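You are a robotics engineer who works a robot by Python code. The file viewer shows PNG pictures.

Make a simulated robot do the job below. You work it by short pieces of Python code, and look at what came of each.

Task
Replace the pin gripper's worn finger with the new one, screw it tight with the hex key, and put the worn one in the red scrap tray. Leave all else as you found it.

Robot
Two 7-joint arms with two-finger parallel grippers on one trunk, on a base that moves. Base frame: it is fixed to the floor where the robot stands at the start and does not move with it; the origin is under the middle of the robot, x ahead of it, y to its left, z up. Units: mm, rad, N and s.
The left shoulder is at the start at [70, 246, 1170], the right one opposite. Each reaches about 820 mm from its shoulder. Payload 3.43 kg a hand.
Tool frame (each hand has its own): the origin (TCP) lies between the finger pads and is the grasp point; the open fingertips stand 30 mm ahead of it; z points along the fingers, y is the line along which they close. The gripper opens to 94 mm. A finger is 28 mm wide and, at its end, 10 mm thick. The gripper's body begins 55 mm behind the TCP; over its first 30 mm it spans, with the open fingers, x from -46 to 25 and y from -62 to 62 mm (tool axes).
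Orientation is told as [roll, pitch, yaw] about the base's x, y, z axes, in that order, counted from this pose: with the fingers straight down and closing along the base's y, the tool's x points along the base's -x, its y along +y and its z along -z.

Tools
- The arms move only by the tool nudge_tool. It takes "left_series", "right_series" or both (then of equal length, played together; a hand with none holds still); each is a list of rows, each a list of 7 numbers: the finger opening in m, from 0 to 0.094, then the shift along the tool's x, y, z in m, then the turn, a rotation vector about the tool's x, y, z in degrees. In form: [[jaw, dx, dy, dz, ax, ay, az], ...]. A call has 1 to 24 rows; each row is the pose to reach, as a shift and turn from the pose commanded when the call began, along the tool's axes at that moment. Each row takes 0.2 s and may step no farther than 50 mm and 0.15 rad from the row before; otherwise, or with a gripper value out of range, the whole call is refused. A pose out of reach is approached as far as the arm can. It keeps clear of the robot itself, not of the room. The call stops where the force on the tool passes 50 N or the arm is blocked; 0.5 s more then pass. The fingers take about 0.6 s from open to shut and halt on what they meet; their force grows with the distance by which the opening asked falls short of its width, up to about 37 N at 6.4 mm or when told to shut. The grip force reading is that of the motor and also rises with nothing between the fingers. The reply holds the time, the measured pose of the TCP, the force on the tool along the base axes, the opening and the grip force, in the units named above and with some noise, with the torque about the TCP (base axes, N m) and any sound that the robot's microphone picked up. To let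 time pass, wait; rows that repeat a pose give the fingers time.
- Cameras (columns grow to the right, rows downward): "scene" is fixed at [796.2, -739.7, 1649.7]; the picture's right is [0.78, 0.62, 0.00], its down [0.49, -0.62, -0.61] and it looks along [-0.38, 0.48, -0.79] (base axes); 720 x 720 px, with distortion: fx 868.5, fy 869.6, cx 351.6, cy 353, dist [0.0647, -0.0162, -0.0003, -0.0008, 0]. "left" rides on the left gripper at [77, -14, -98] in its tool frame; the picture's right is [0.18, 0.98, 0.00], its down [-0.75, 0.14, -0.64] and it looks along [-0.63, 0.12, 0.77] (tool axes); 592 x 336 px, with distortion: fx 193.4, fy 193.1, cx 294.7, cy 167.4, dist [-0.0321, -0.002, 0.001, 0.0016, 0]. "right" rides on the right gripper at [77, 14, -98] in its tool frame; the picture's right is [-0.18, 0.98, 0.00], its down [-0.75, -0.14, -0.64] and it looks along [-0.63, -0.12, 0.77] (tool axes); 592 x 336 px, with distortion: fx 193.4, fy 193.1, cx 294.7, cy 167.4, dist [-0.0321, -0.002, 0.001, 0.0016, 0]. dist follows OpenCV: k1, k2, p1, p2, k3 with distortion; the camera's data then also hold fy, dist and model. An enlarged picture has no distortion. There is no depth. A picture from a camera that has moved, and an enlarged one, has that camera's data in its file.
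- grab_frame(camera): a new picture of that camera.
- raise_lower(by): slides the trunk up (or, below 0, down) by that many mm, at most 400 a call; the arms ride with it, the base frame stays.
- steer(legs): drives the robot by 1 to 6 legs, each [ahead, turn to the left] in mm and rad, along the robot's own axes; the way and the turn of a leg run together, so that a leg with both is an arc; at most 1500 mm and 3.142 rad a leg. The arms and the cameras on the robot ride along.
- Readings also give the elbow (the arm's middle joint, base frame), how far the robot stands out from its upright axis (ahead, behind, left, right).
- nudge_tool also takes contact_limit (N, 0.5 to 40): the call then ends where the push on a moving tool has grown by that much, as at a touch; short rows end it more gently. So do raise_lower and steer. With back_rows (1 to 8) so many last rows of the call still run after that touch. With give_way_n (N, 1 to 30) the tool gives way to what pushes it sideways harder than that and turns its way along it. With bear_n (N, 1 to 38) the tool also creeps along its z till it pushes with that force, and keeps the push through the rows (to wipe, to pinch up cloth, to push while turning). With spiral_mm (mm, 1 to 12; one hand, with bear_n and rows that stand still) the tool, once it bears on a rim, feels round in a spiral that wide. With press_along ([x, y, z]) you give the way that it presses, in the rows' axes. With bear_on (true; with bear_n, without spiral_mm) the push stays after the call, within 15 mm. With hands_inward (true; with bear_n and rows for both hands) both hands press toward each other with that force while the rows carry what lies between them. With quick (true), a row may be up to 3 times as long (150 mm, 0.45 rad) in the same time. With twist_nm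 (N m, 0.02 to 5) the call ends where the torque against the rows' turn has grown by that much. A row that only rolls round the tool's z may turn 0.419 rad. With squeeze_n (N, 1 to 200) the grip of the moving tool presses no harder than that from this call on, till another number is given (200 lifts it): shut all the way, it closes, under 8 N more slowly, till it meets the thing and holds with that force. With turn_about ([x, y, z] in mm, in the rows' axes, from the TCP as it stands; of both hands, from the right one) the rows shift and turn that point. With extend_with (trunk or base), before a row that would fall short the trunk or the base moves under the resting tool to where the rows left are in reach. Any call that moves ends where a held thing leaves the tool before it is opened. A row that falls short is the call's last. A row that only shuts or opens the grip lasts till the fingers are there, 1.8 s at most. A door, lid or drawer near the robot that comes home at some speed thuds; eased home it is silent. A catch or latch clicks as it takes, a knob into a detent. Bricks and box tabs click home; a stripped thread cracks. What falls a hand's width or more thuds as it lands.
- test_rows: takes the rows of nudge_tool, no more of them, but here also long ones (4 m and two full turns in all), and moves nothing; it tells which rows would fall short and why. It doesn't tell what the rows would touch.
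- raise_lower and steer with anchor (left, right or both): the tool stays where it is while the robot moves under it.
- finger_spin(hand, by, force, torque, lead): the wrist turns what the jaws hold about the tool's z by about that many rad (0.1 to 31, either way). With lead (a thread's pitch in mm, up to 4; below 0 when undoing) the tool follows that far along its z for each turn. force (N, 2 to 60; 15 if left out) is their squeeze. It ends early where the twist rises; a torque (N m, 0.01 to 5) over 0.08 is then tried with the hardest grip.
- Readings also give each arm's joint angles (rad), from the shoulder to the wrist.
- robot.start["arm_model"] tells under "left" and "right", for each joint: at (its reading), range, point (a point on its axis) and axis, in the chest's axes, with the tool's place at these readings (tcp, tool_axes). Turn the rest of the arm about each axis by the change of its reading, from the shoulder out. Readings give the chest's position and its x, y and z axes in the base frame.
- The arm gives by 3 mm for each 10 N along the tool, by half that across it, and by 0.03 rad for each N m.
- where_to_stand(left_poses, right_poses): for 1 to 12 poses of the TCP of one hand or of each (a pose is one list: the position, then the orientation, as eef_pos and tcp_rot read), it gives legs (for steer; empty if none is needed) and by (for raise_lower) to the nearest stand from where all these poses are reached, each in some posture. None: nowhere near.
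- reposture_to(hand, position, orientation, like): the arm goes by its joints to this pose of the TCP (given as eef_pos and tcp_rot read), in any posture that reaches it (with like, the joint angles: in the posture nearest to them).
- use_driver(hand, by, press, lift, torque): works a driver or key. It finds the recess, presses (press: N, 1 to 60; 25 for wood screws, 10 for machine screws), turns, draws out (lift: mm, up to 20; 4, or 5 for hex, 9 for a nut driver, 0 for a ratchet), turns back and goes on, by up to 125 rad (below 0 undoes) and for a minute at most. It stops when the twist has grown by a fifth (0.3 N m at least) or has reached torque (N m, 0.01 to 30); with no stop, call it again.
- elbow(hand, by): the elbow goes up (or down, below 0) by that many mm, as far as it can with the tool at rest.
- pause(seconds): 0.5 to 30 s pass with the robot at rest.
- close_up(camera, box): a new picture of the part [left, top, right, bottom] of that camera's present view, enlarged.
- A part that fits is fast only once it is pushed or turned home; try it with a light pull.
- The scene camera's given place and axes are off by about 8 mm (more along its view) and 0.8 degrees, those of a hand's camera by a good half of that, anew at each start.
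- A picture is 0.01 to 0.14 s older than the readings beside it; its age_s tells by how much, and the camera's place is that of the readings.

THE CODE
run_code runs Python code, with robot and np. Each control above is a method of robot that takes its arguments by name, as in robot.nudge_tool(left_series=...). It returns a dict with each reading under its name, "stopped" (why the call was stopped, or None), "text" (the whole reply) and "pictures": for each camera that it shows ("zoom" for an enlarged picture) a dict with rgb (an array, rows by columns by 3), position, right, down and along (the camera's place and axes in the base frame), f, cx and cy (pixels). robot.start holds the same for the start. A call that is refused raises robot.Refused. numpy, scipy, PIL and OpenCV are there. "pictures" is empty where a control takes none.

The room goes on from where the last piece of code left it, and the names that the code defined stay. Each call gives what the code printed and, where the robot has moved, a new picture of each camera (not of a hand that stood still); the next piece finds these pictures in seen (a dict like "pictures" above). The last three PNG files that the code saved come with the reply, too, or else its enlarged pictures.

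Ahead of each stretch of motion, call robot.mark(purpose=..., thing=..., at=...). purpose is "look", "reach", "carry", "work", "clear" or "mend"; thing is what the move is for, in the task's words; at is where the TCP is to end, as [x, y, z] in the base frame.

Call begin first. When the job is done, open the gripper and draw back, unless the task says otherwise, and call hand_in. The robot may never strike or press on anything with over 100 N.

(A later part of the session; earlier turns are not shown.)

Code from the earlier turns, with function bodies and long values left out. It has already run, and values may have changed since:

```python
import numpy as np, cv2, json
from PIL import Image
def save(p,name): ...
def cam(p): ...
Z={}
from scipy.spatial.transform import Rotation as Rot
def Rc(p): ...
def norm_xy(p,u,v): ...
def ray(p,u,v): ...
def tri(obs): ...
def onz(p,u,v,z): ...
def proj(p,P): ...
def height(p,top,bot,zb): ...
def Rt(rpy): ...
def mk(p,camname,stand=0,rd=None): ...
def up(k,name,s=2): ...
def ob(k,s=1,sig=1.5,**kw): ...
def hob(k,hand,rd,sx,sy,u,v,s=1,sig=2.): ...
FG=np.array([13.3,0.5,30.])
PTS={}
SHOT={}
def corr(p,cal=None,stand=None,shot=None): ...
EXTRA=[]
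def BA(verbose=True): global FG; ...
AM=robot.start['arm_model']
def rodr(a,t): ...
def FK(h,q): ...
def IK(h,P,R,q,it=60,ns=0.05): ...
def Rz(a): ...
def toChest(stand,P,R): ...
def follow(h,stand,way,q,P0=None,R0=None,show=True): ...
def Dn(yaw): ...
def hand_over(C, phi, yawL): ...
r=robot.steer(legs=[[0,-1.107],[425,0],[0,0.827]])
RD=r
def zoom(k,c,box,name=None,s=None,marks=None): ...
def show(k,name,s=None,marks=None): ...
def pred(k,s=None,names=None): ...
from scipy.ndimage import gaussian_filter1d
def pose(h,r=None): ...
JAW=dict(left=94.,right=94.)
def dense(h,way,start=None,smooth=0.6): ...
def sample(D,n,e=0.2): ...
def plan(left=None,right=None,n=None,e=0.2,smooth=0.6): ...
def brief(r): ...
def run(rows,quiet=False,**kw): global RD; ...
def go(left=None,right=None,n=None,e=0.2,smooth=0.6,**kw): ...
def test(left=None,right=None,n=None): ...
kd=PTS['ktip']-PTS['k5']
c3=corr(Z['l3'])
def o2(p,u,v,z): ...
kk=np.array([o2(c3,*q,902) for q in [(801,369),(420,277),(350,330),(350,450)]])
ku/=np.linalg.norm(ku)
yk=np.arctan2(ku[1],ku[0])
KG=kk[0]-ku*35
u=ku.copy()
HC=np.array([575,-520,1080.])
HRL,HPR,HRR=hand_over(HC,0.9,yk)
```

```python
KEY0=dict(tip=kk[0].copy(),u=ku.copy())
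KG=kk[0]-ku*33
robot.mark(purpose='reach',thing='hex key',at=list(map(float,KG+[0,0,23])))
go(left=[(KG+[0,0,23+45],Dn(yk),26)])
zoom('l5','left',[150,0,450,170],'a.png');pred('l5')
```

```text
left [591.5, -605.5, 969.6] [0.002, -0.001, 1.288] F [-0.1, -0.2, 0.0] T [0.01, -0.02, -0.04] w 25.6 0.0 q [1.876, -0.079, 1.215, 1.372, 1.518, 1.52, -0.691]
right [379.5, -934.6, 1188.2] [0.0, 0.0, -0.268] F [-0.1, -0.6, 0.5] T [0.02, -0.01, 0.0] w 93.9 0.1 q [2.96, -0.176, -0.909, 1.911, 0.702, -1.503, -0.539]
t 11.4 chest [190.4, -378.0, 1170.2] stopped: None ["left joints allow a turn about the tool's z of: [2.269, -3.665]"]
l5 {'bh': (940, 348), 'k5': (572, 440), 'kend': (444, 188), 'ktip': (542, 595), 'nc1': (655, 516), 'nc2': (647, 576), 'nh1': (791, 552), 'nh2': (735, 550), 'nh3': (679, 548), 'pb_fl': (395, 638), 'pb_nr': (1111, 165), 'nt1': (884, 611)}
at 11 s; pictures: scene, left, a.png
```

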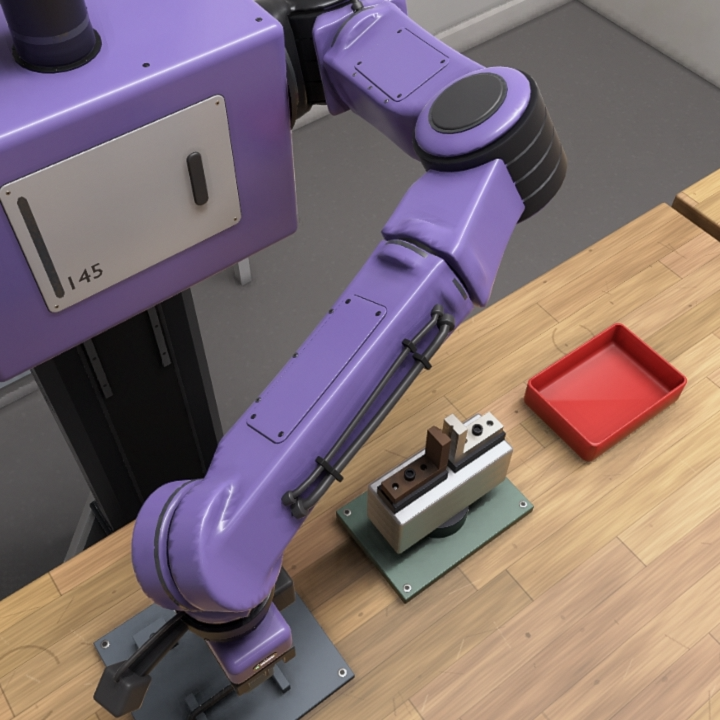

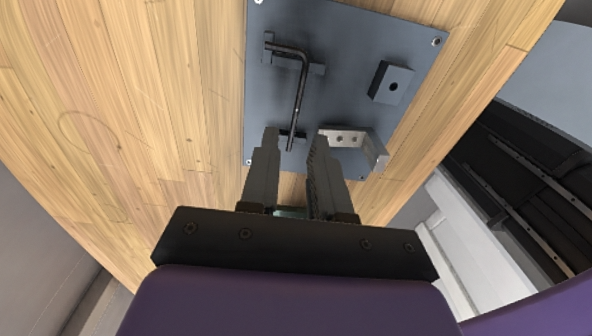

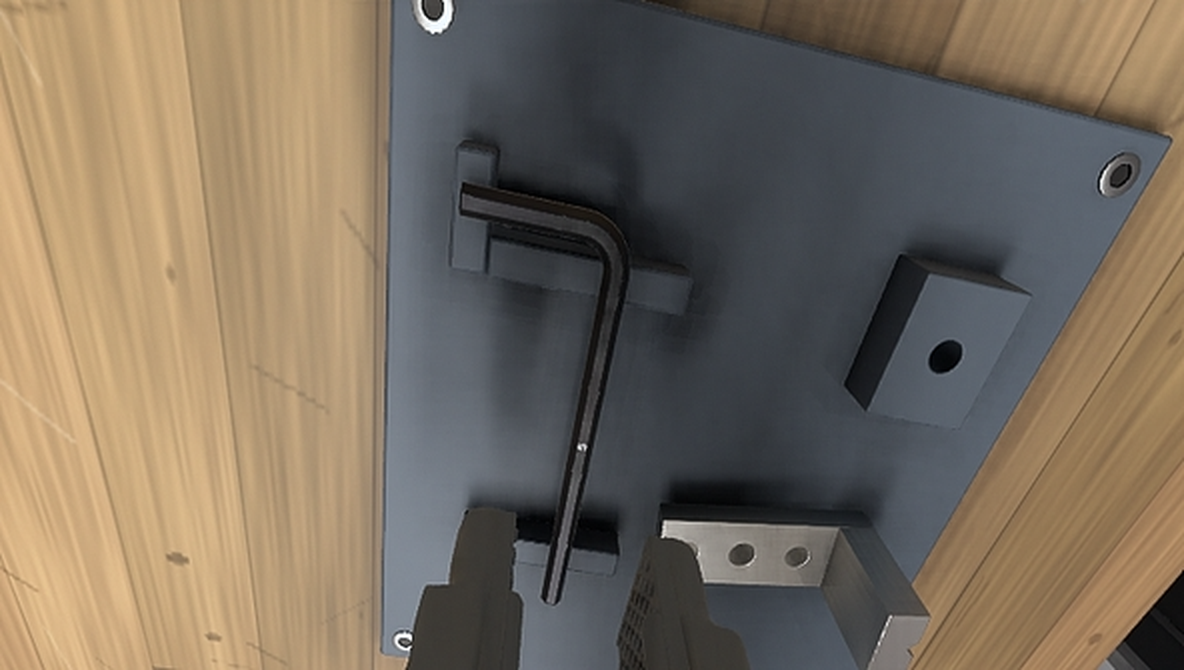

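```python
ob('l5',2,k5=(582,447),kend=(461,200),ktip=(550,600),bh=(945,356),pb_nr=(1119,174),pb_fl=(403,640),nh1=(797,557),nh2=(741,554),nc1=(662,520),nt1=(889,616),pb_fr=(433,6))
def showg(k,name,s=2,g=0.55,marks=None):
    show(k,name,s,None);im=(255*(np.array(Image.open(name))/255.)**g).astype(np.uint8)
    if marks is not None:
        for X in marks:
            u_,v_=(proj(corr(Z[k]),X)[0]+.5)*s-.5
            cv2.drawMarker(im,(int(round(u_)),int(round(v_))),(0,255,0),cv2.MARKER_CROSS,9,1)
    Image.fromarray(im).save(name)
def corners(h):
    P,R=pose(h);g=RD[h+'_grip_width'];return [P+R@np.array([sx*FG[0],sy*(g/2+FG[1]),FG[2]]) for sx in (1,-1) for sy in (1,-1)]
BA()
zoom('l6','left',[245,105,345,165]);showg('l6','a.png',marks=corners('left'))
```

```text
cost 39.11292675128719 big [('l2', 'ktip', array([-2.1,  0.7]))]
scene [12.1  -5.26 -7.61 -9.15 -0.63  7.26] [2.98 2.42 1.01 2.91 3.71 1.5 ]
left [-0.59 -5.21 -4.51 -3.89  9.22  3.92] [0.41 0.5  0.81 2.84 2.02 1.74]
right [ 4.31  4.36 -3.54  6.46 -0.05  2.79] [0.42 0.52 0.87 2.59 1.99 2.  ]
fg [13.66  0.96 30.04]
bh [ 505.16 -632.25  905.76] [0.61 0.56 1.09]
gb_fl [ 690.16 -319.28  892.33] [0.71 0.76 0.93]
gb_fr [ 650.73 -457.69  892.32] [0.71 0.68 0.93]
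gb_nl [ 599.9  -293.36  892.33] [0.84 0.95 0.93]
gb_nr [ 560.38 -431.69  892.32] [0.62 0.62 0.92]
gh2 [ 640.47 -323.76  995.84] [0.53 0.69 0.93]
k5 [ 586.98 -619.23  905.18] [0.57 0.55 1.05]
kend [ 606.55 -670.92  902.16] [0.66 0.61 1.18]
ktip [ 599.96 -573.39  901.49] [0.57 0.57 1.11]
nc1 [ 567.14 -592.8   897.52] [0.57 0.55 0.93]
nc2 [ 569.98 -573.84  897.52] [0.57 0.56 0.93]
nh1 [ 529.82 -577.77  897.53] [0.59 0.56 0.93]
nh2 [ 545.28 -580.17  897.53] [0.56 0.54 0.93]
nh3 [ 560.7  -582.23  897.53] [0.57 0.55 0.93]
nt1 [ 519.66 -586.15  937.74] [0.55 0.54 0.91]
nt2 [ 522.62 -567.13  937.74] [0.57 0.55 0.92]
pb_fl [ 650.08 -552.07  888.07] [0.64 0.62 0.95]
pb_fr [ 607.29 -699.93  888.1 ] [0.67 0.63 0.95]
pb_nl [ 511.11 -512.34  888.09] [0.63 0.58 0.94]
pb_nr [ 469.24 -660.36  888.09] [0.7  0.58 0.95]
sg [ 635.8  -338.3  1000.75] [0.51 0.68 0.93]
sw [ 614.72 -412.31 1000.76] [0.48 0.59 0.93]
wc1 [ 618.29 -438.17  995.83] [0.5  0.6  0.93]
wc2 [ 599.34 -432.38  995.84] [0.5  0.6  0.93]
wh1 [ 611.   -427.63  995.84] [0.5  0.59 0.93]
wh2 [ 619.41 -397.87  995.84] [0.5  0.63 0.93]
wt1 [ 631.73 -391.7  1036.05] [0.5  0.77 1.19]
wt2 [ 612.73 -386.56 1036.05] [0.49 0.76 1.19]
at 11 s; pictures: a.png
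```

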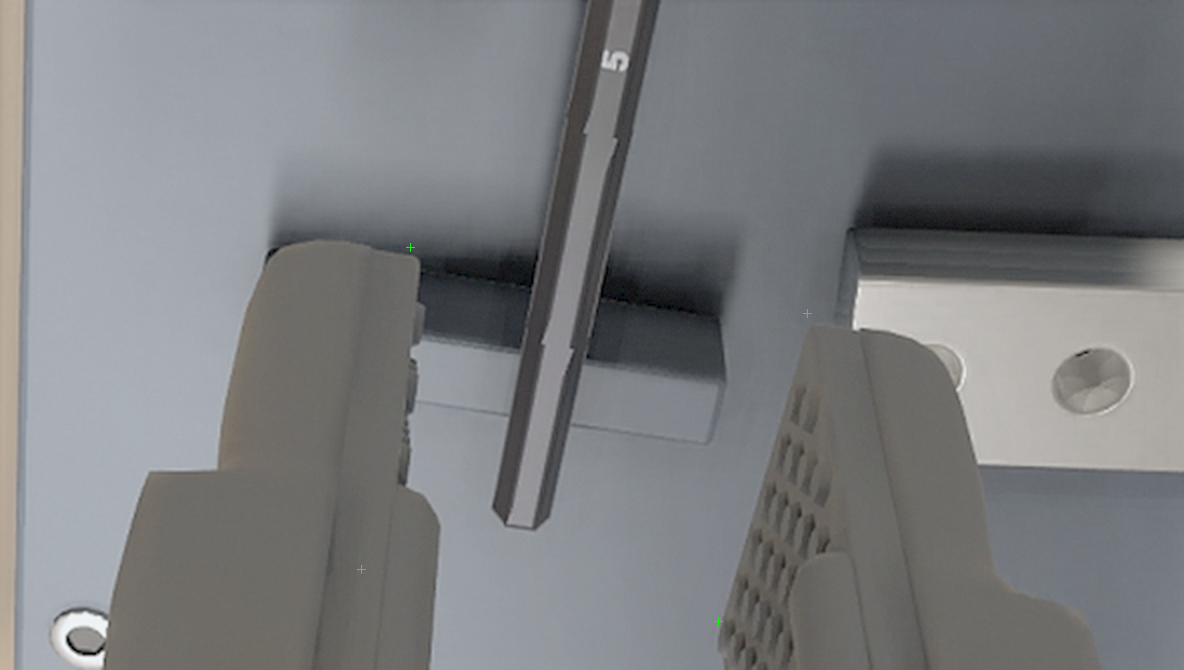

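```python
hob('l6','left',RD,1,-1,419,256,2);hob('l6','left',RD,1,1,812,327,2);hob('l6','left',RD,-1,1,718,640,2,sig=3)
BA(False)
c3=corr(Z['l3']);kz=902.
kk=np.array([o2(c3,*q,kz) for q in [(801,369),(420,277),(350,330),(350,450)]]);ku=kk[0]-kk[1];ku/=np.linalg.norm(ku);yk=np.arctan2(ku[1],ku[0])
KEY0=dict(tip=kk[0].copy(),u=ku.copy());KG=kk[0]-ku*33.5;print(KG,yk,PTS['k5'],PTS['ktip'],PTS['kend'])
robot.mark(purpose='reach',thing='hex key',at=list(map(float,KG+[0,0,23])))
go(left=[(KG+[0,0,23],Dn(yk),20)],n=4,contact_limit=8)
zoom('l7','left',[200,20,400,170]);showg('l7','a.png')
```

```text
[ 590.65 -606.21  902.  ] 1.2895365058520074 [ 587.14 -619.37  904.53] [ 600.08 -573.52  900.86] [ 606.78 -671.02  901.47]
left [592.1, -607.6, 925.1] [-0.005, 0.002, 1.288] F [-0.4, -0.3, -0.3] T [0.04, 0.0, 0.02] w 19.8 0.1 q [1.817, -0.105, 1.152, 1.36, 1.515, 1.422, -0.644]
right [379.5, -934.8, 1188.0] [0.0, 0.0, -0.27] F [-0.3, 0.6, 0.4] T [0.02, -0.03, 0.02] w 93.9 0.0 q [2.962, -0.178, -0.909, 1.906, 0.703, -1.513, -0.534]
t 13.8 chest [189.9, -379.1, 1167.8] stopped: None ["left joints allow a turn about the tool's z of: [2.269, -3.665]"]
at 14 s; pictures: scene, left, a.png
```

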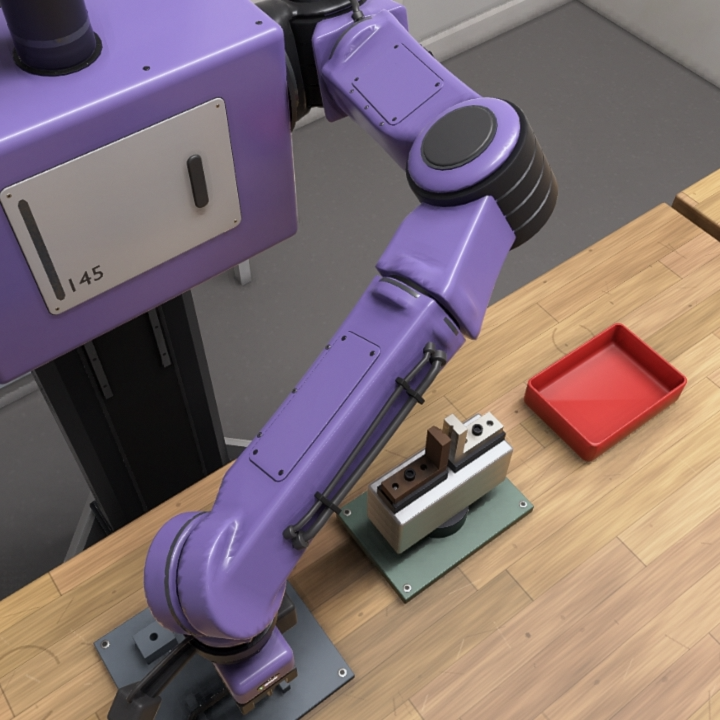

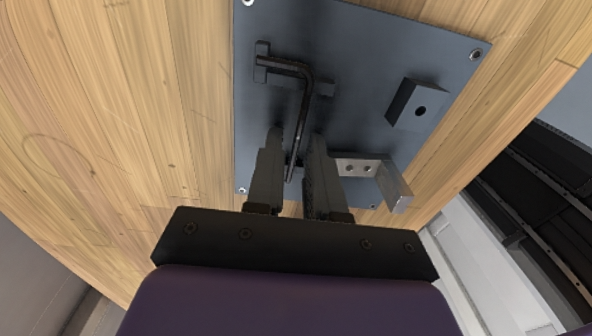

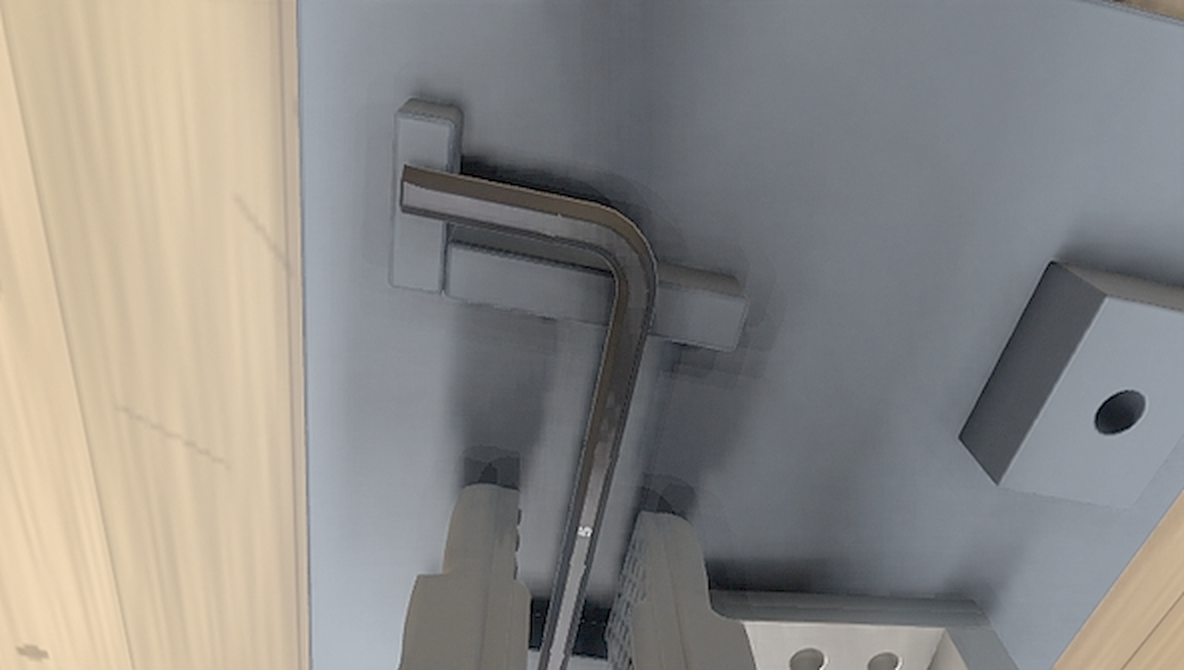

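```python
ob('l7',2,k5=(585,531),kend=(402,190),bh=(1120,412))
P,R=pose('left');d=R.T@(KG+[0,0,23]-P);print(d)
run(dict(left_series=[[0.012,0,d[1]/1000*0.8,0,0,0,0],[0.0,0,d[1]/1000*0.8,0,0,0,0],[0.0,0,d[1]/1000*0.8,0,0,0,0]]))
GRASP_KEY=pose('left')
zoom('l8','left',[200,20,400,190]);showg('l8','a.png')
```

```text
[-0.93  1.78  0.09]
left [590.1, -607.4, 926.7] [-0.005, 0.002, 1.288] F [-0.3, -0.6, -0.2] T [0.0, 0.04, -0.01] w 4.6 37.0 q [1.819, -0.106, 1.154, 1.365, 1.515, 1.422, -0.639]
right [379.6, -934.6, 1188.1] [0.0, 0.0, -0.268] F [-0.1, -0.2, 0.2] T [0.02, 0.03, 0.01] w 93.9 0.1 q [2.962, -0.178, -0.909, 1.906, 0.703, -1.513, -0.536]
t 14.6 chest [190.0, -378.9, 1167.9] stopped: None ["left joints allow a turn about the tool's z of: [2.269, -3.665]"]
at 15 s; pictures: scene, left, a.png
```

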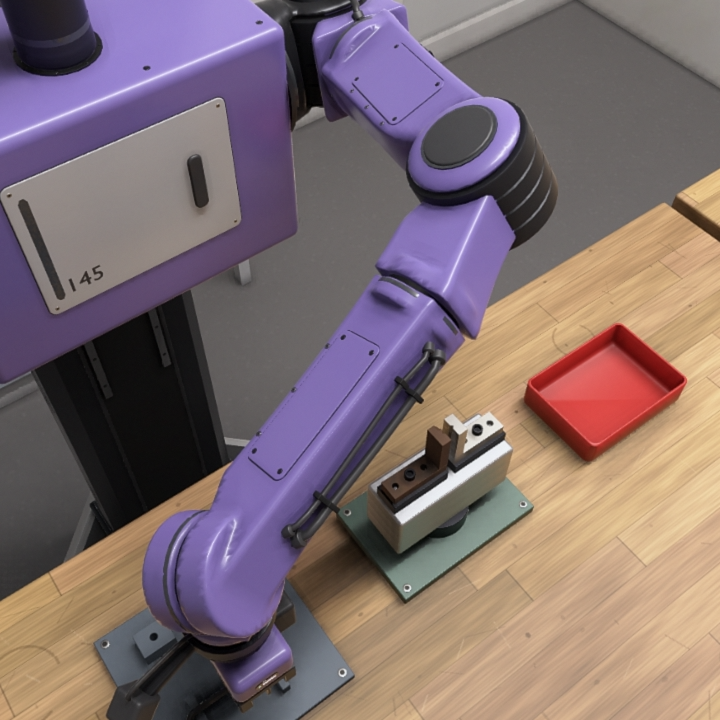

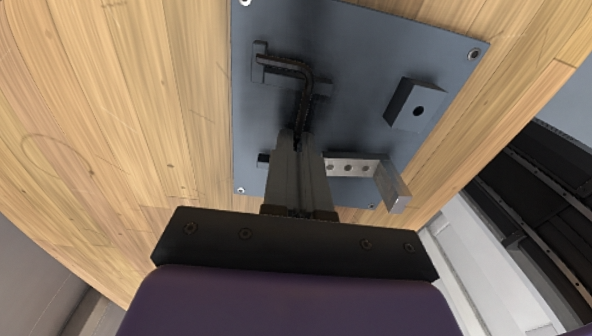

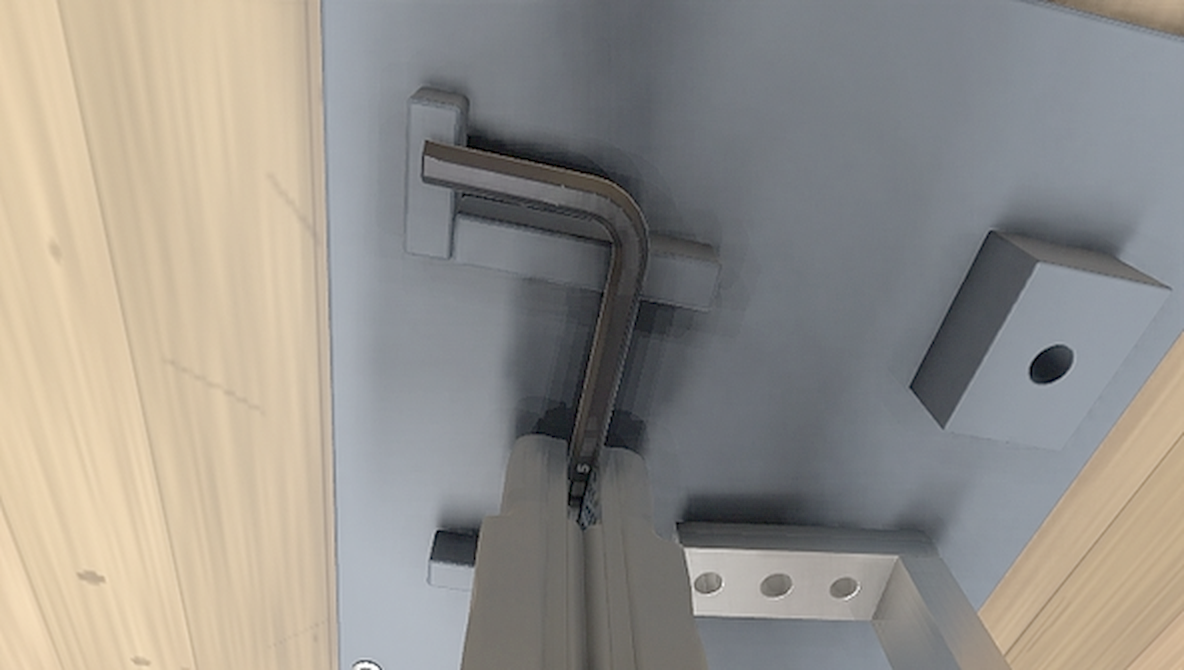

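```python
stand=(190,-379.5,-0.267,1168)
rng=np.random.default_rng(0)
def sols(h,P,R,N=40):
    p,r=toChest(stand,P,R);out=[]
    for i in range(N):
        q=rng.uniform(*AM[h]['lim'].T);q[:4]=np.array([1.8,0.5,1.2,1.6])+rng.normal(0,0.4,4)
        q,e=IK(h,p,r,q,it=80)
        if e<2e-3 and not any(np.abs(q-o).max()<0.7 for o in out):out.append(q)
    return out
u=ku.copy();nrm=np.array([u[1],-u[0],0])
HC=np.array([600,-490,1090.]);HRL,HPR,HRR=hand_over(HC,0.85,yk);print(HPR)
yR=yk-np.pi/2
for q in sols('right',HPR-HRR[:,2]*90,HRR):
    print('sol',q,FK('right',q)[2][3])
    follow('right',stand,[('ho',HPR,HRR),('screw',[615,-412,1083],Dn(yR)),('away',[520,-760,1150],Dn(yR))],q)
print('mirror check',sols('right',[615,-412,1083],Dn(yR)))
follow('left',stand,[('up',KG+[0,0,80],Dn(yk)),('ho',HC,HRL),('back',HC-HRL[:,2]*60,HRL),('wait',[640,-180,1150],Dn(yk))],np.array(RD['left_joint angles']))
```

```text
[ 586.2  -537.76 1110.22]
sol [ 1.88  1.07  1.69  2.02  1.84  1.46 -2.56] [ 225.32 -486.53   52.64]
  ho         [ 1.77  0.95  1.61  2.08  1.75  1.21 -2.38] err 0.000 0.000 margin 0.44 j4 elbow [ 259. -464.   40.]
  screw      [ 2.07  0.08  1.37  1.54  1.54  1.74 -2.28] err 0.000 0.000 margin 0.49 j2 elbow [ 329. -242.  133.]
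  away       [ 2.55  1.11  0.98  1.99  1.33  2.1  -3.  ] err 0.057 0.057 margin 0.00 j7 elbow [ 167. -495.  115.]
sol [ 2.16  1.07  1.37  2.02 -0.38 -1.35  1.29] [ 210.17 -485.73   87.39]
  ho         [ 2.04  0.93  1.31  2.08 -0.61 -1.07  1.28] err 0.000 0.000 margin 0.44 j4 elbow [ 248. -461.   83.]
  screw      [ 2.22  0.04  1.21  1.54 -0.42 -1.58  1.78] err 0.000 0.000 margin 0.44 j2 elbow [ 307. -230.  168.]
  away       [ 2.43  1.14  1.11  1.99 -0.37 -2.17  1.58] err 0.000 0.000 margin 0.52 j4 elbow [ 174. -498.  102.]
sol [-0.88  2.09 -1.88  2.02  2.06  1.31 -2.63] [ 205.03 -484.13   99.15]
  ho         [-0.99  2.24 -1.94  2.08  2.05  1.01 -2.47] err 0.000 0.000 margin 0.16 j1 elbow [ 243. -457.  101.]
  screw      [-1.12  2.57 -1.72  1.7   1.47  1.74 -2.2 ] err 0.669 0.669 margin 0.00 j2 elbow [ 305. -379.  108.]
  away       [-0.58  2.03 -2.18  1.99  1.35  2.09 -3.  ] err 0.054 0.440 margin 0.00 j7 elbow [ 166. -495.  117.]
mirror check [array([ 2.06,  0.09,  1.38,  1.54,  1.53,  1.74, -2.28]), array([ 2.18,  0.05,  1.25,  1.54, -0.45, -1.62,  1.82])]
  up         [ 1.86 -0.06  1.27  1.38  1.46  1.58 -0.7 ] err 0.000 0.000 margin 0.34 j2 elbow [348. 200.  74.]
  ho         [ 1.64  0.86  1.64  2.06  1.76  1.02 -0.77] err 0.000 0.000 margin 0.45 j4 elbow [282. 445.  16.]
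  back       [ 1.73  0.98  1.66  2.07  1.88  1.14 -0.9 ] err 0.000 0.000 margin 0.45 j4 elbow [253. 471.  32.]
  wait       [ 2.36  1.33  1.26  2.11  1.07  2.39 -1.68] err 0.000 0.000 margin 0.40 j4 elbow [144. 521.  62.]
at 15 s; pictures: none, as the robot has not moved
```

```python
qa=np.array(RD['right_joint angles']);qb=np.array([2.16,1.07,1.37,2.02,-0.38,-1.35,1.29])
for t in np.linspace(0,1,7):
    p,r_,_,_=FK('right',qa+(qb-qa)*t);print((Rz(stand[2])@p+[stand[0],stand[1],stand[3]]).round(0),(Rz(stand[2])@r_)[:,2])
P,R=pose('left')
way=[(P+[0,0,55],R,0),(HC,HRL,0)]
test(left=way)
robot.mark(purpose='carry',thing='hex key',at=list(map(float,HC)))
go(left=way,n=13)
zoom('l9','left',[200,20,400,190]);showg('l9','a.png')
```

```text
[ 380. -935. 1189.] [ 0. -0. -1.]
[ 435. -869. 1080.] [-0.25  0.19 -0.95]
[ 467. -778. 1012.] [-0.4   0.28 -0.87]
[ 491. -685.  994.] [-0.43  0.34 -0.84]
[ 517. -612. 1023.] [-0.34  0.42 -0.84]
[ 546. -580. 1089.] [-0.12  0.54 -0.83]
[ 571. -597. 1178.] [ 0.19  0.63 -0.75]
every row is in reach
left [593.3, -567.0, 1018.3] [-0.013, 0.295, 1.285] F [0.0, -0.6, -0.1] T [0.03, -0.02, 0.03] w 0.0 27.9 q [1.895, 0.291, 1.333, 1.726, 1.557, 1.292, -0.593]
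right [379.0, -936.4, 1187.2] [0.002, 0.0, -0.27] F [-0.3, -0.4, -0.7] T [0.04, 0.0, -0.03] w 93.9 0.0 q [2.962, -0.178, -0.909, 1.908, 0.703, -1.511, -0.536]
t 16.6 chest [189.3, -381.7, 1167.1] stopped: stopped in row 8 (left hand): the held thing left the tool; the commanded pose is now the measured one ["left joints allow a turn about the tool's z of: [2.269, -3.491]", 'stopped in row 8 (left hand): the held thing left the tool; the commanded pose is now the measured one']
at 17 s; pictures: scene, left, a.png
```

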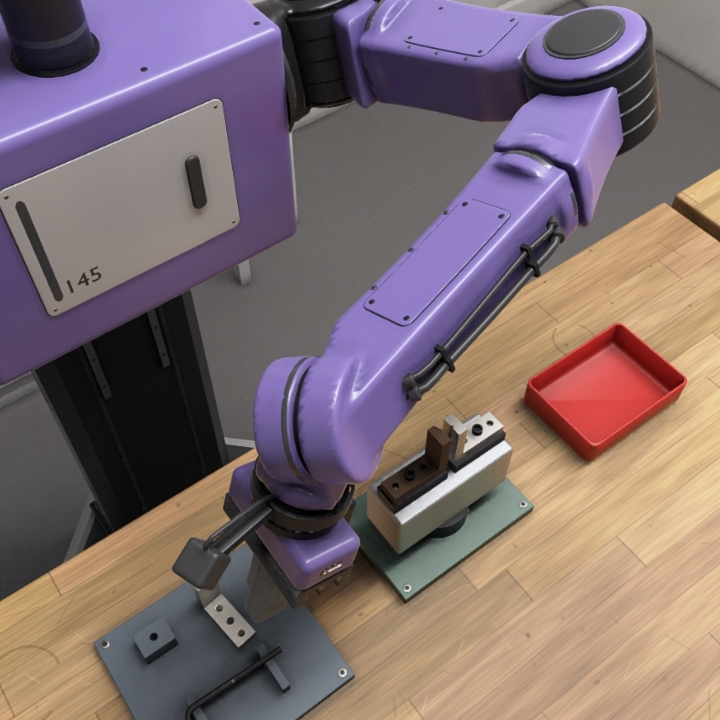

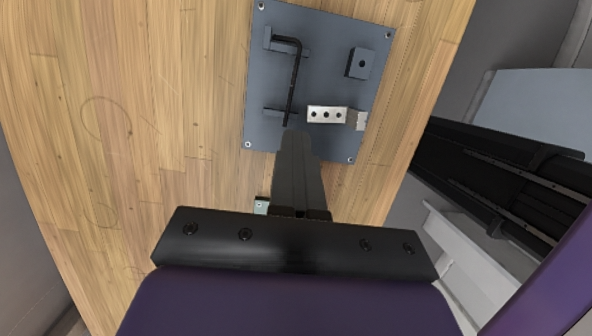

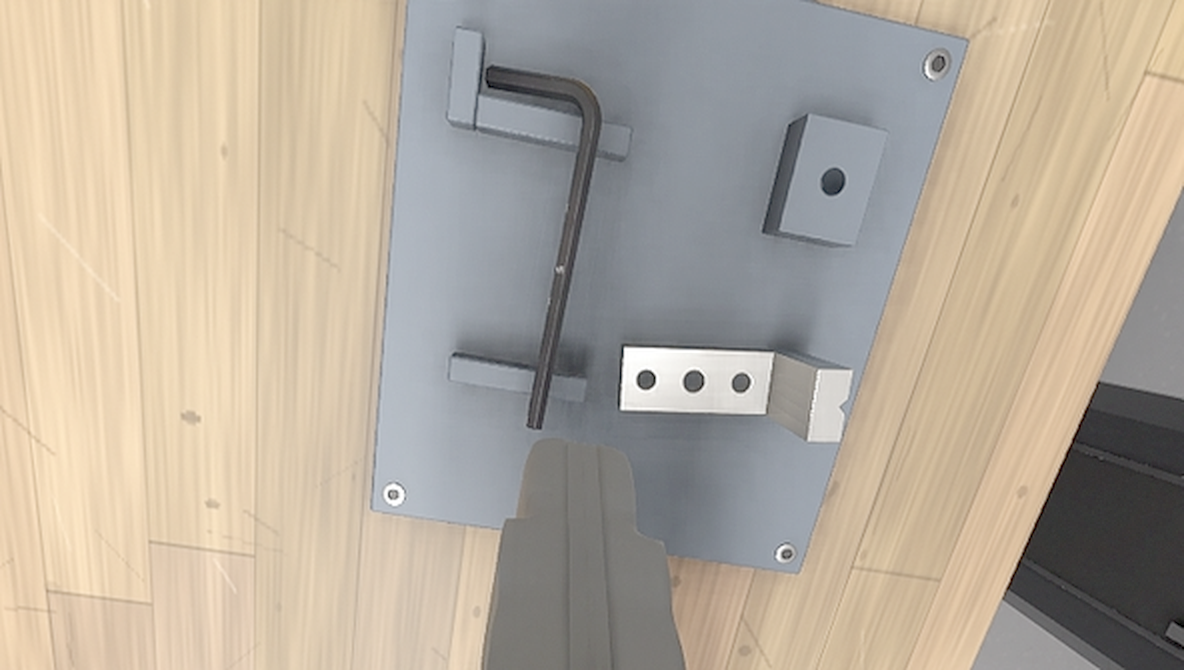

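```python
zoom('s4','scene',[170,600,290,720],'a.png')
zoom('l10','left',[250,20,340,70]);showg('l10','b.png',g=0.7)
zoom('r5','right',[430,70,510,120]);showg('r5','c.png',g=0.6)
c9=corr(Z['l9'])
print(np.array([o2(c9,*q,902) for q in [(535,428),(560,270),(590,130),(487,76)]]));print(kk)
print(r['text'] if False else RD['text'])
```

```text
[[ 597.12 -573.98  902.  ]
 [ 584.09 -619.12  902.  ]
 [ 571.94 -653.51  902.  ]
 [ 598.2  -668.51  902.  ]]
[[ 599.95 -574.02  902.  ]
 [ 578.47 -648.38  902.  ]
 [ 586.01 -665.01  902.  ]
 [ 606.86 -671.55  902.  ]]
time_s: 16.6
left_eef_pos: [593.3, -567.0, 1018.3]
left_tcp_rot: [-0.013, 0.295, 1.285]
left_force: [0.0, -0.6, -0.1]
left_torque: [0.03, -0.02, 0.03]
left_grip_width: 0.0
left_grip_force: 27.9
left_joint angles: [1.895, 0.291, 1.333, 1.726, 1.557, 1.292, -0.593]
left_elbow: [600.2, -179.9, 1249.3]
right_eef_pos: [379.0, -936.4, 1187.2]
right_tcp_rot: [0.002, 0.0, -0.27]
right_force: [-0.3, -0.4, -0.7]
right_torque: [0.04, 0.0, -0.03]
right_grip_width: 93.9
right_grip_force: 0.0
right_joint angles: [2.962, -0.178, -0.909, 1.908, 0.703, -1.511, -0.536]
right_elbow: [264.4, -625.2, 1448.6]
left joints allow a turn about the tool's z of: [2.269, -3.491]
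trunk travel left (down, up): [-747.0, 93.0]
robot x, y, heading: [191.7, -380.8, -0.268]
stands out: [497.0, 272.0, 361.0, 551.0]
chest position: [189.3, -381.7, 1167.1]
chest axes: [[0.9642, -0.2652, -0.0004], [0.2652, 0.9642, 0.0026], [-0.0003, -0.0027, 1.0]]
stopped in row 8 (left hand): the held thing left the tool; the commanded pose is now the measured one
at 17 s; pictures: a.png, b.png, c.png
```

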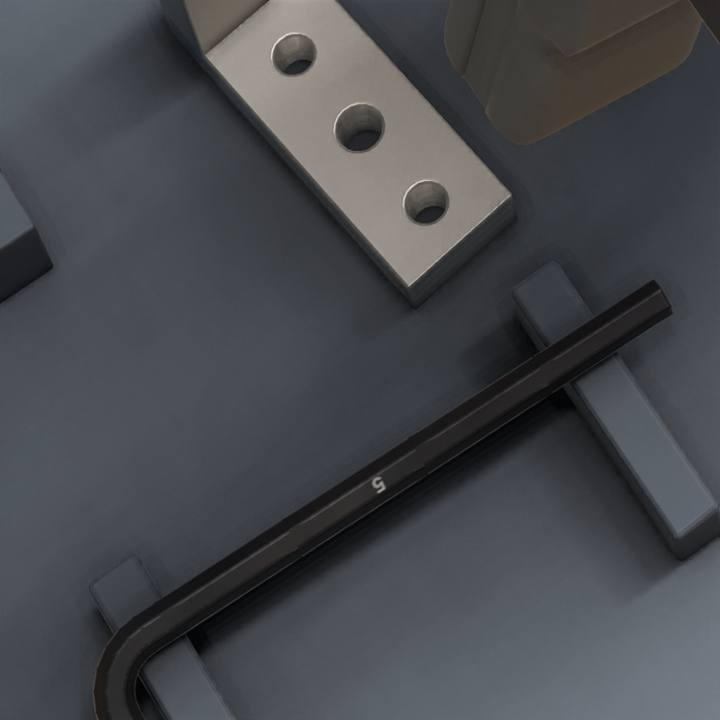

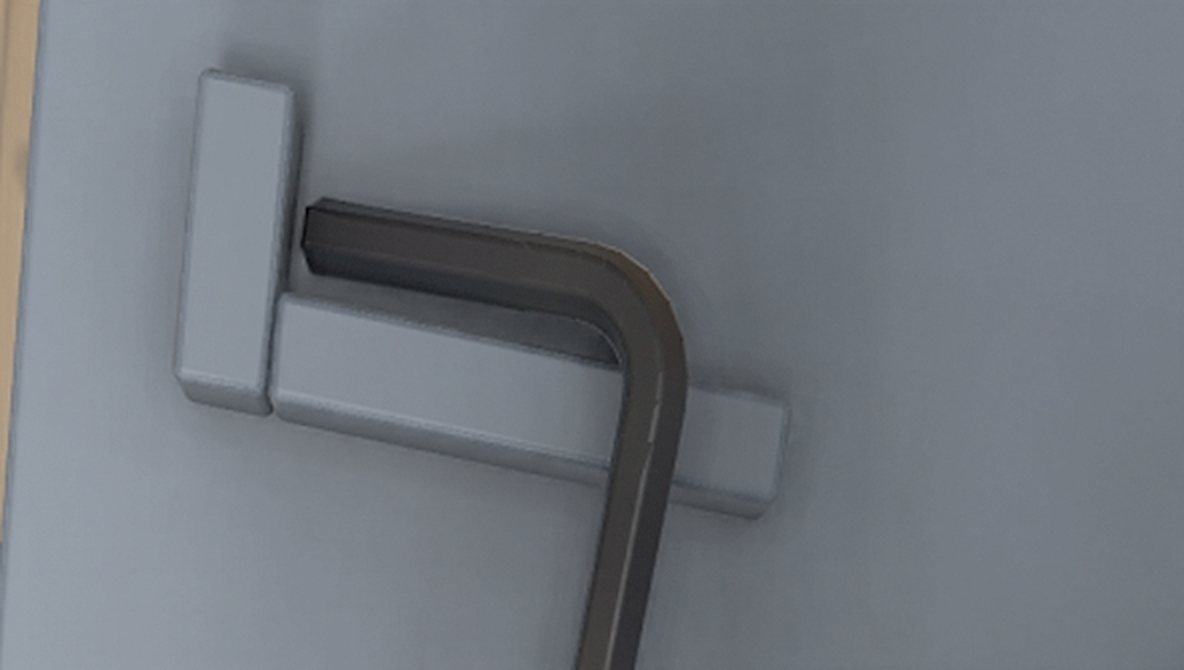

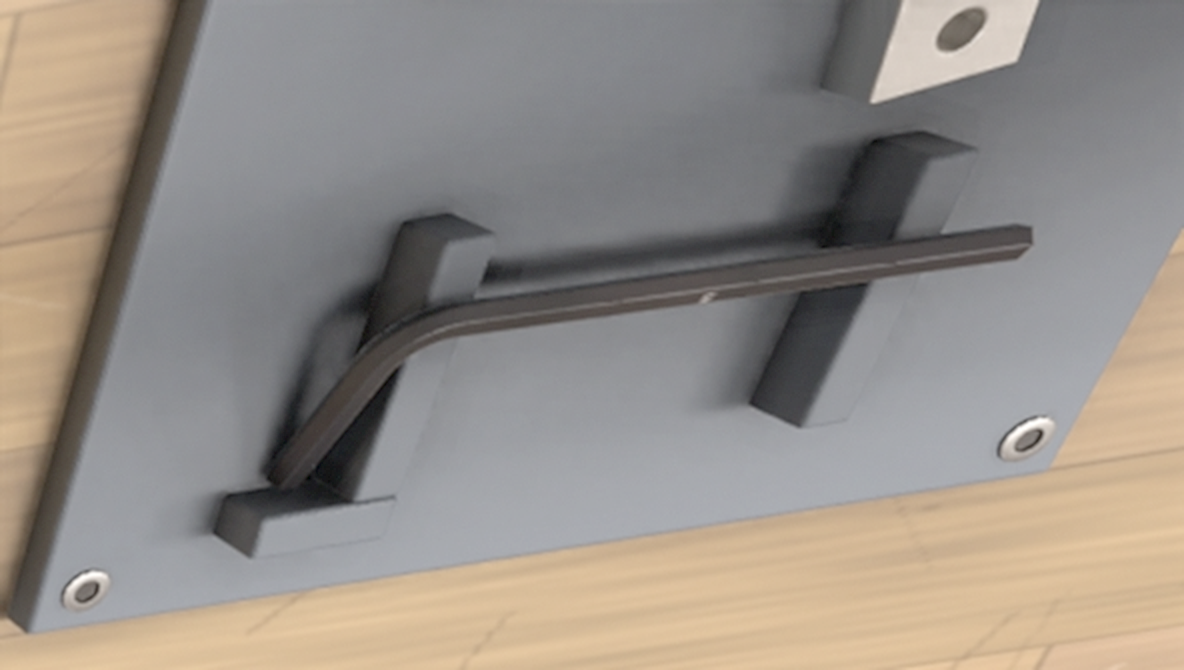

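```python
ob('l9',2,bh=(832,181),pb_nr=(937,64),pb_fl=(394,494),pb_nl=(785,553),nh1=(741,383),nh2=(693,381),nh3=(646,380),nc1=(622,347),nc2=(620,410),nt1=(817,369),nt2=(808,442))
BA(False);print({k:PTS[k] for k in ('pb_nl','k5','ktip','nc1','sw','bh')})
c2=corr(Z['s2']);c4=corr(Z['s4']);c9=corr(Z['l9'])
kz=PTS['pb_nl'][2]-1+14.5
a=np.array([onz(c2,668,311,kz),onz(c2,200,641,kz)]);b=np.array([onz(c4,664,298,kz),onz(c4,190,615,kz)]);c=np.array([o2(c9,535,428,kz),o2(c9,586,160,kz)])
for x in (a,b,c):print(x.ravel(),np.degrees(np.arctan2(*(x[0]-x[1])[1::-1])))
k1=(b+c)/2;ku=(b[0]-b[1])/np.linalg.norm(b[0]-b[1])+(c[0]-c[1])/np.linalg.norm(c[0]-c[1]);ku/=np.linalg.norm(ku);yk=np.arctan2(ku[1],ku[0])
KG=k1[0]-ku*39;print(KG)
robot.mark(purpose='mend',thing='hex key',at=list(map(float,KG+[0,0,17.5])))
go(left=[(KG+[0,0,75],Dn(yk),17),(KG+[0,0,45],Dn(yk),17)],n=7)
zoom('l11','left',[230,50,370,180]);showg('l11','a.png')
P,R=pose('left');print('key in tool',[(R.T@(o2(corr(Z['l11']),600,300,kz)-P))],R.T@(KG-P))
show('l11','a.png',marks=[k1[0],KG,KG-ku*30]);showg('l11','a.png',marks=[k1[0],KG,KG-ku*30])
```

```text
{'pb_nl': array([ 511.01, -512.85,  887.81]), 'k5': array([ 586.76, -619.75,  904.93]), 'ktip': array([ 599.79, -573.94,  901.23]), 'nc1': array([ 566.98, -593.36,  897.25]), 'sw': array([ 614.57, -412.83, 1000.46]), 'bh': array([ 505.05, -632.77,  905.6 ])}
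[ 599.9  -573.97  901.31  578.47 -648.66  901.31] 73.98857632788258
[ 598.22 -572.91  901.31  574.94 -646.99  901.31] 72.55664381163432
[ 597.38 -572.68  901.31  573.78 -645.5   901.31] 72.04651068943528
[ 585.94 -609.95  901.31]
left [585.9, -608.3, 949.0] [0.004, 0.006, 1.265] F [0.2, 0.6, 1.0] T [-0.01, 0.01, 0.01] w 17.2 0.1 q [1.85, -0.096, 1.187, 1.375, 1.525, 1.468, -0.679]
right [380.3, -934.2, 1188.1] [0.0, 0.0, -0.268] F [-0.2, -0.2, -0.1] T [0.0, -0.01, -0.03] w 93.9 0.2 q [2.962, -0.178, -0.909, 1.906, 0.703, -1.513, -0.536]
t 18.6 chest [190.1, -378.6, 1167.9] stopped: None ["left joints allow a turn about the tool's z of: [2.269, -3.665]"]
key in tool [array([25.87,  1.89, 47.86])] [ 1.27 -0.73 47.7 ]
at 19 s; pictures: scene, left, a.png
```

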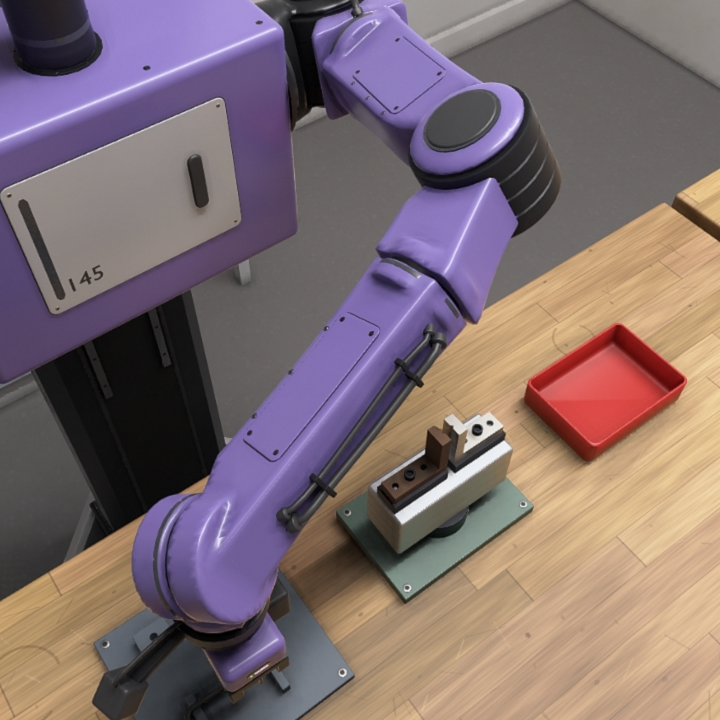

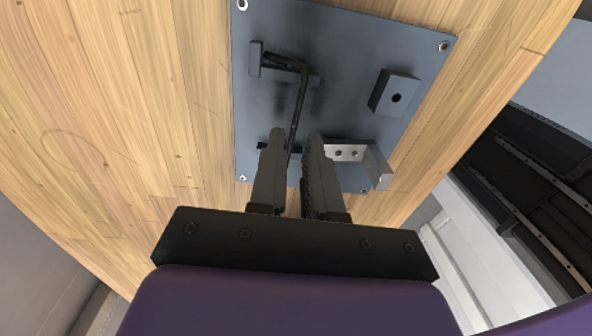

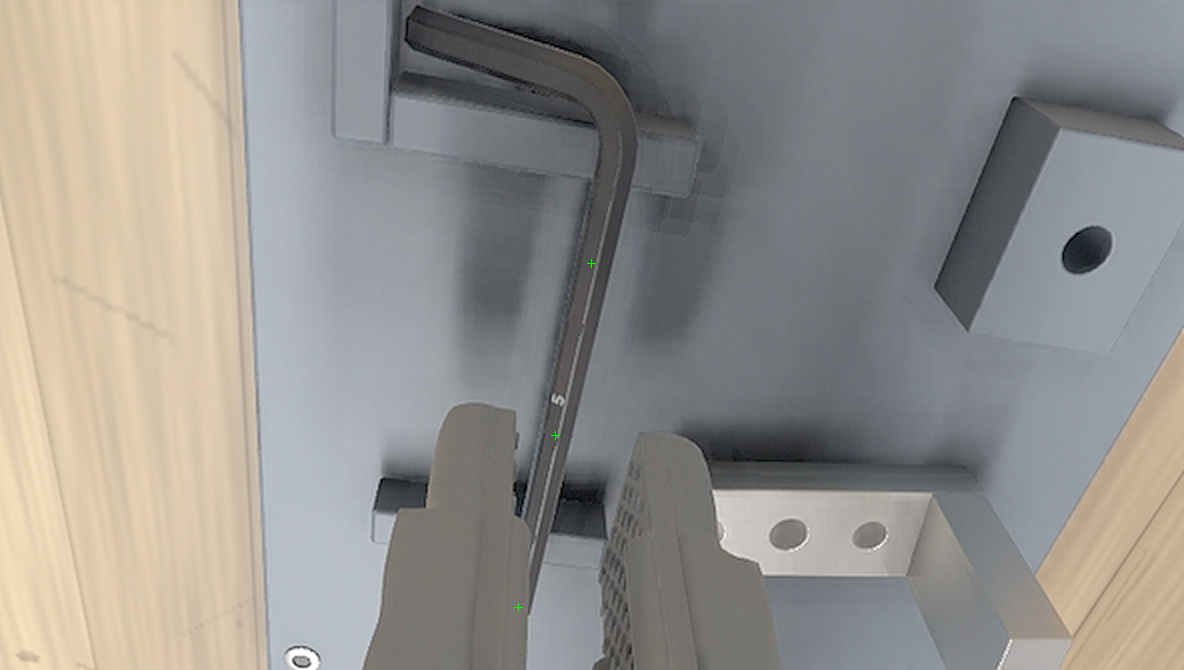

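```python
go(left=[(KG+[0,0,17.3],Dn(yk),17)],n=4,contact_limit=5)
if not RD['stopped']:
    run(dict(left_series=[[0.008,0,0,0,0,0,0],[0.0,0,0,0,0,0,0],[0.0,0,0,0,0,0,0]]))
    GRASP_KEY=pose('left')
    zoom('l12','left',[230,40,370,170]);showg('l12','a.png')
    P,R=pose('left')
    go(left=[(P+[0,0,22],R,0)],n=6)
    zoom('l13','left',[230,40,370,170]);showg('l13','b.png')
    zoom('r6','right',[430,60,520,120]);showg('r6','c.png',g=0.6)
```

```text
left [586.7, -609.9, 917.9] [0.0, -0.002, 1.256] F [0.1, 0.4, 2.0] T [0.02, 0.07, 0.0] w 17.2 0.1 q [1.796, -0.124, 1.154, 1.346, 1.499, 1.426, -0.665]
right [380.1, -933.8, 1188.4] [0.0, -0.001, -0.268] F [-0.1, -0.8, -0.8] T [-0.02, -0.01, 0.0] w 93.9 0.0 q [2.962, -0.178, -0.909, 1.906, 0.703, -1.511, -0.536]
t 20.3 chest [189.9, -378.2, 1168.0] stopped: None ["left joints allow a turn about the tool's z of: [2.269, -3.665]"]
left [586.8, -610.0, 917.9] [-0.002, 0.002, 1.257] F [0.5, 1.4, 3.8] T [-0.08, 0.01, 0.01] w 4.2 37.2 q [1.796, -0.12, 1.155, 1.349, 1.497, 1.422, -0.661]
right [380.0, -933.9, 1188.3] [0.0, -0.001, -0.268] F [0.2, 0.4, -0.6] T [-0.02, -0.03, 0.01] w 93.9 0.1 q [2.962, -0.178, -0.909, 1.906, 0.703, -1.513, -0.536]
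t 21.5 chest [189.8, -378.3, 1167.9] stopped: None ["left joints allow a turn about the tool's z of: [2.269, -3.665]"]
left [585.1, -611.0, 938.9] [-0.001, 0.0, 1.257] F [0.9, 0.6, 0.0] T [0.01, 0.0, 0.01] w 4.2 37.4 q [1.834, -0.108, 1.178, 1.365, 1.511, 1.459, -0.679]
right [380.3, -934.2, 1188.1] [0.0, 0.0, -0.268] F [0.4, -0.1, 0.5] T [-0.01, 0.01, 0.02] w 93.9 0.0 q [2.962, -0.178, -0.909, 1.906, 0.703, -1.513, -0.536]
t 23.1 chest [190.1, -378.6, 1167.9] stopped: None ["left joints allow a turn about the tool's z of: [2.269, -3.665]"]
at 23 s; pictures: scene, left, a.png, b.png, c.png
```

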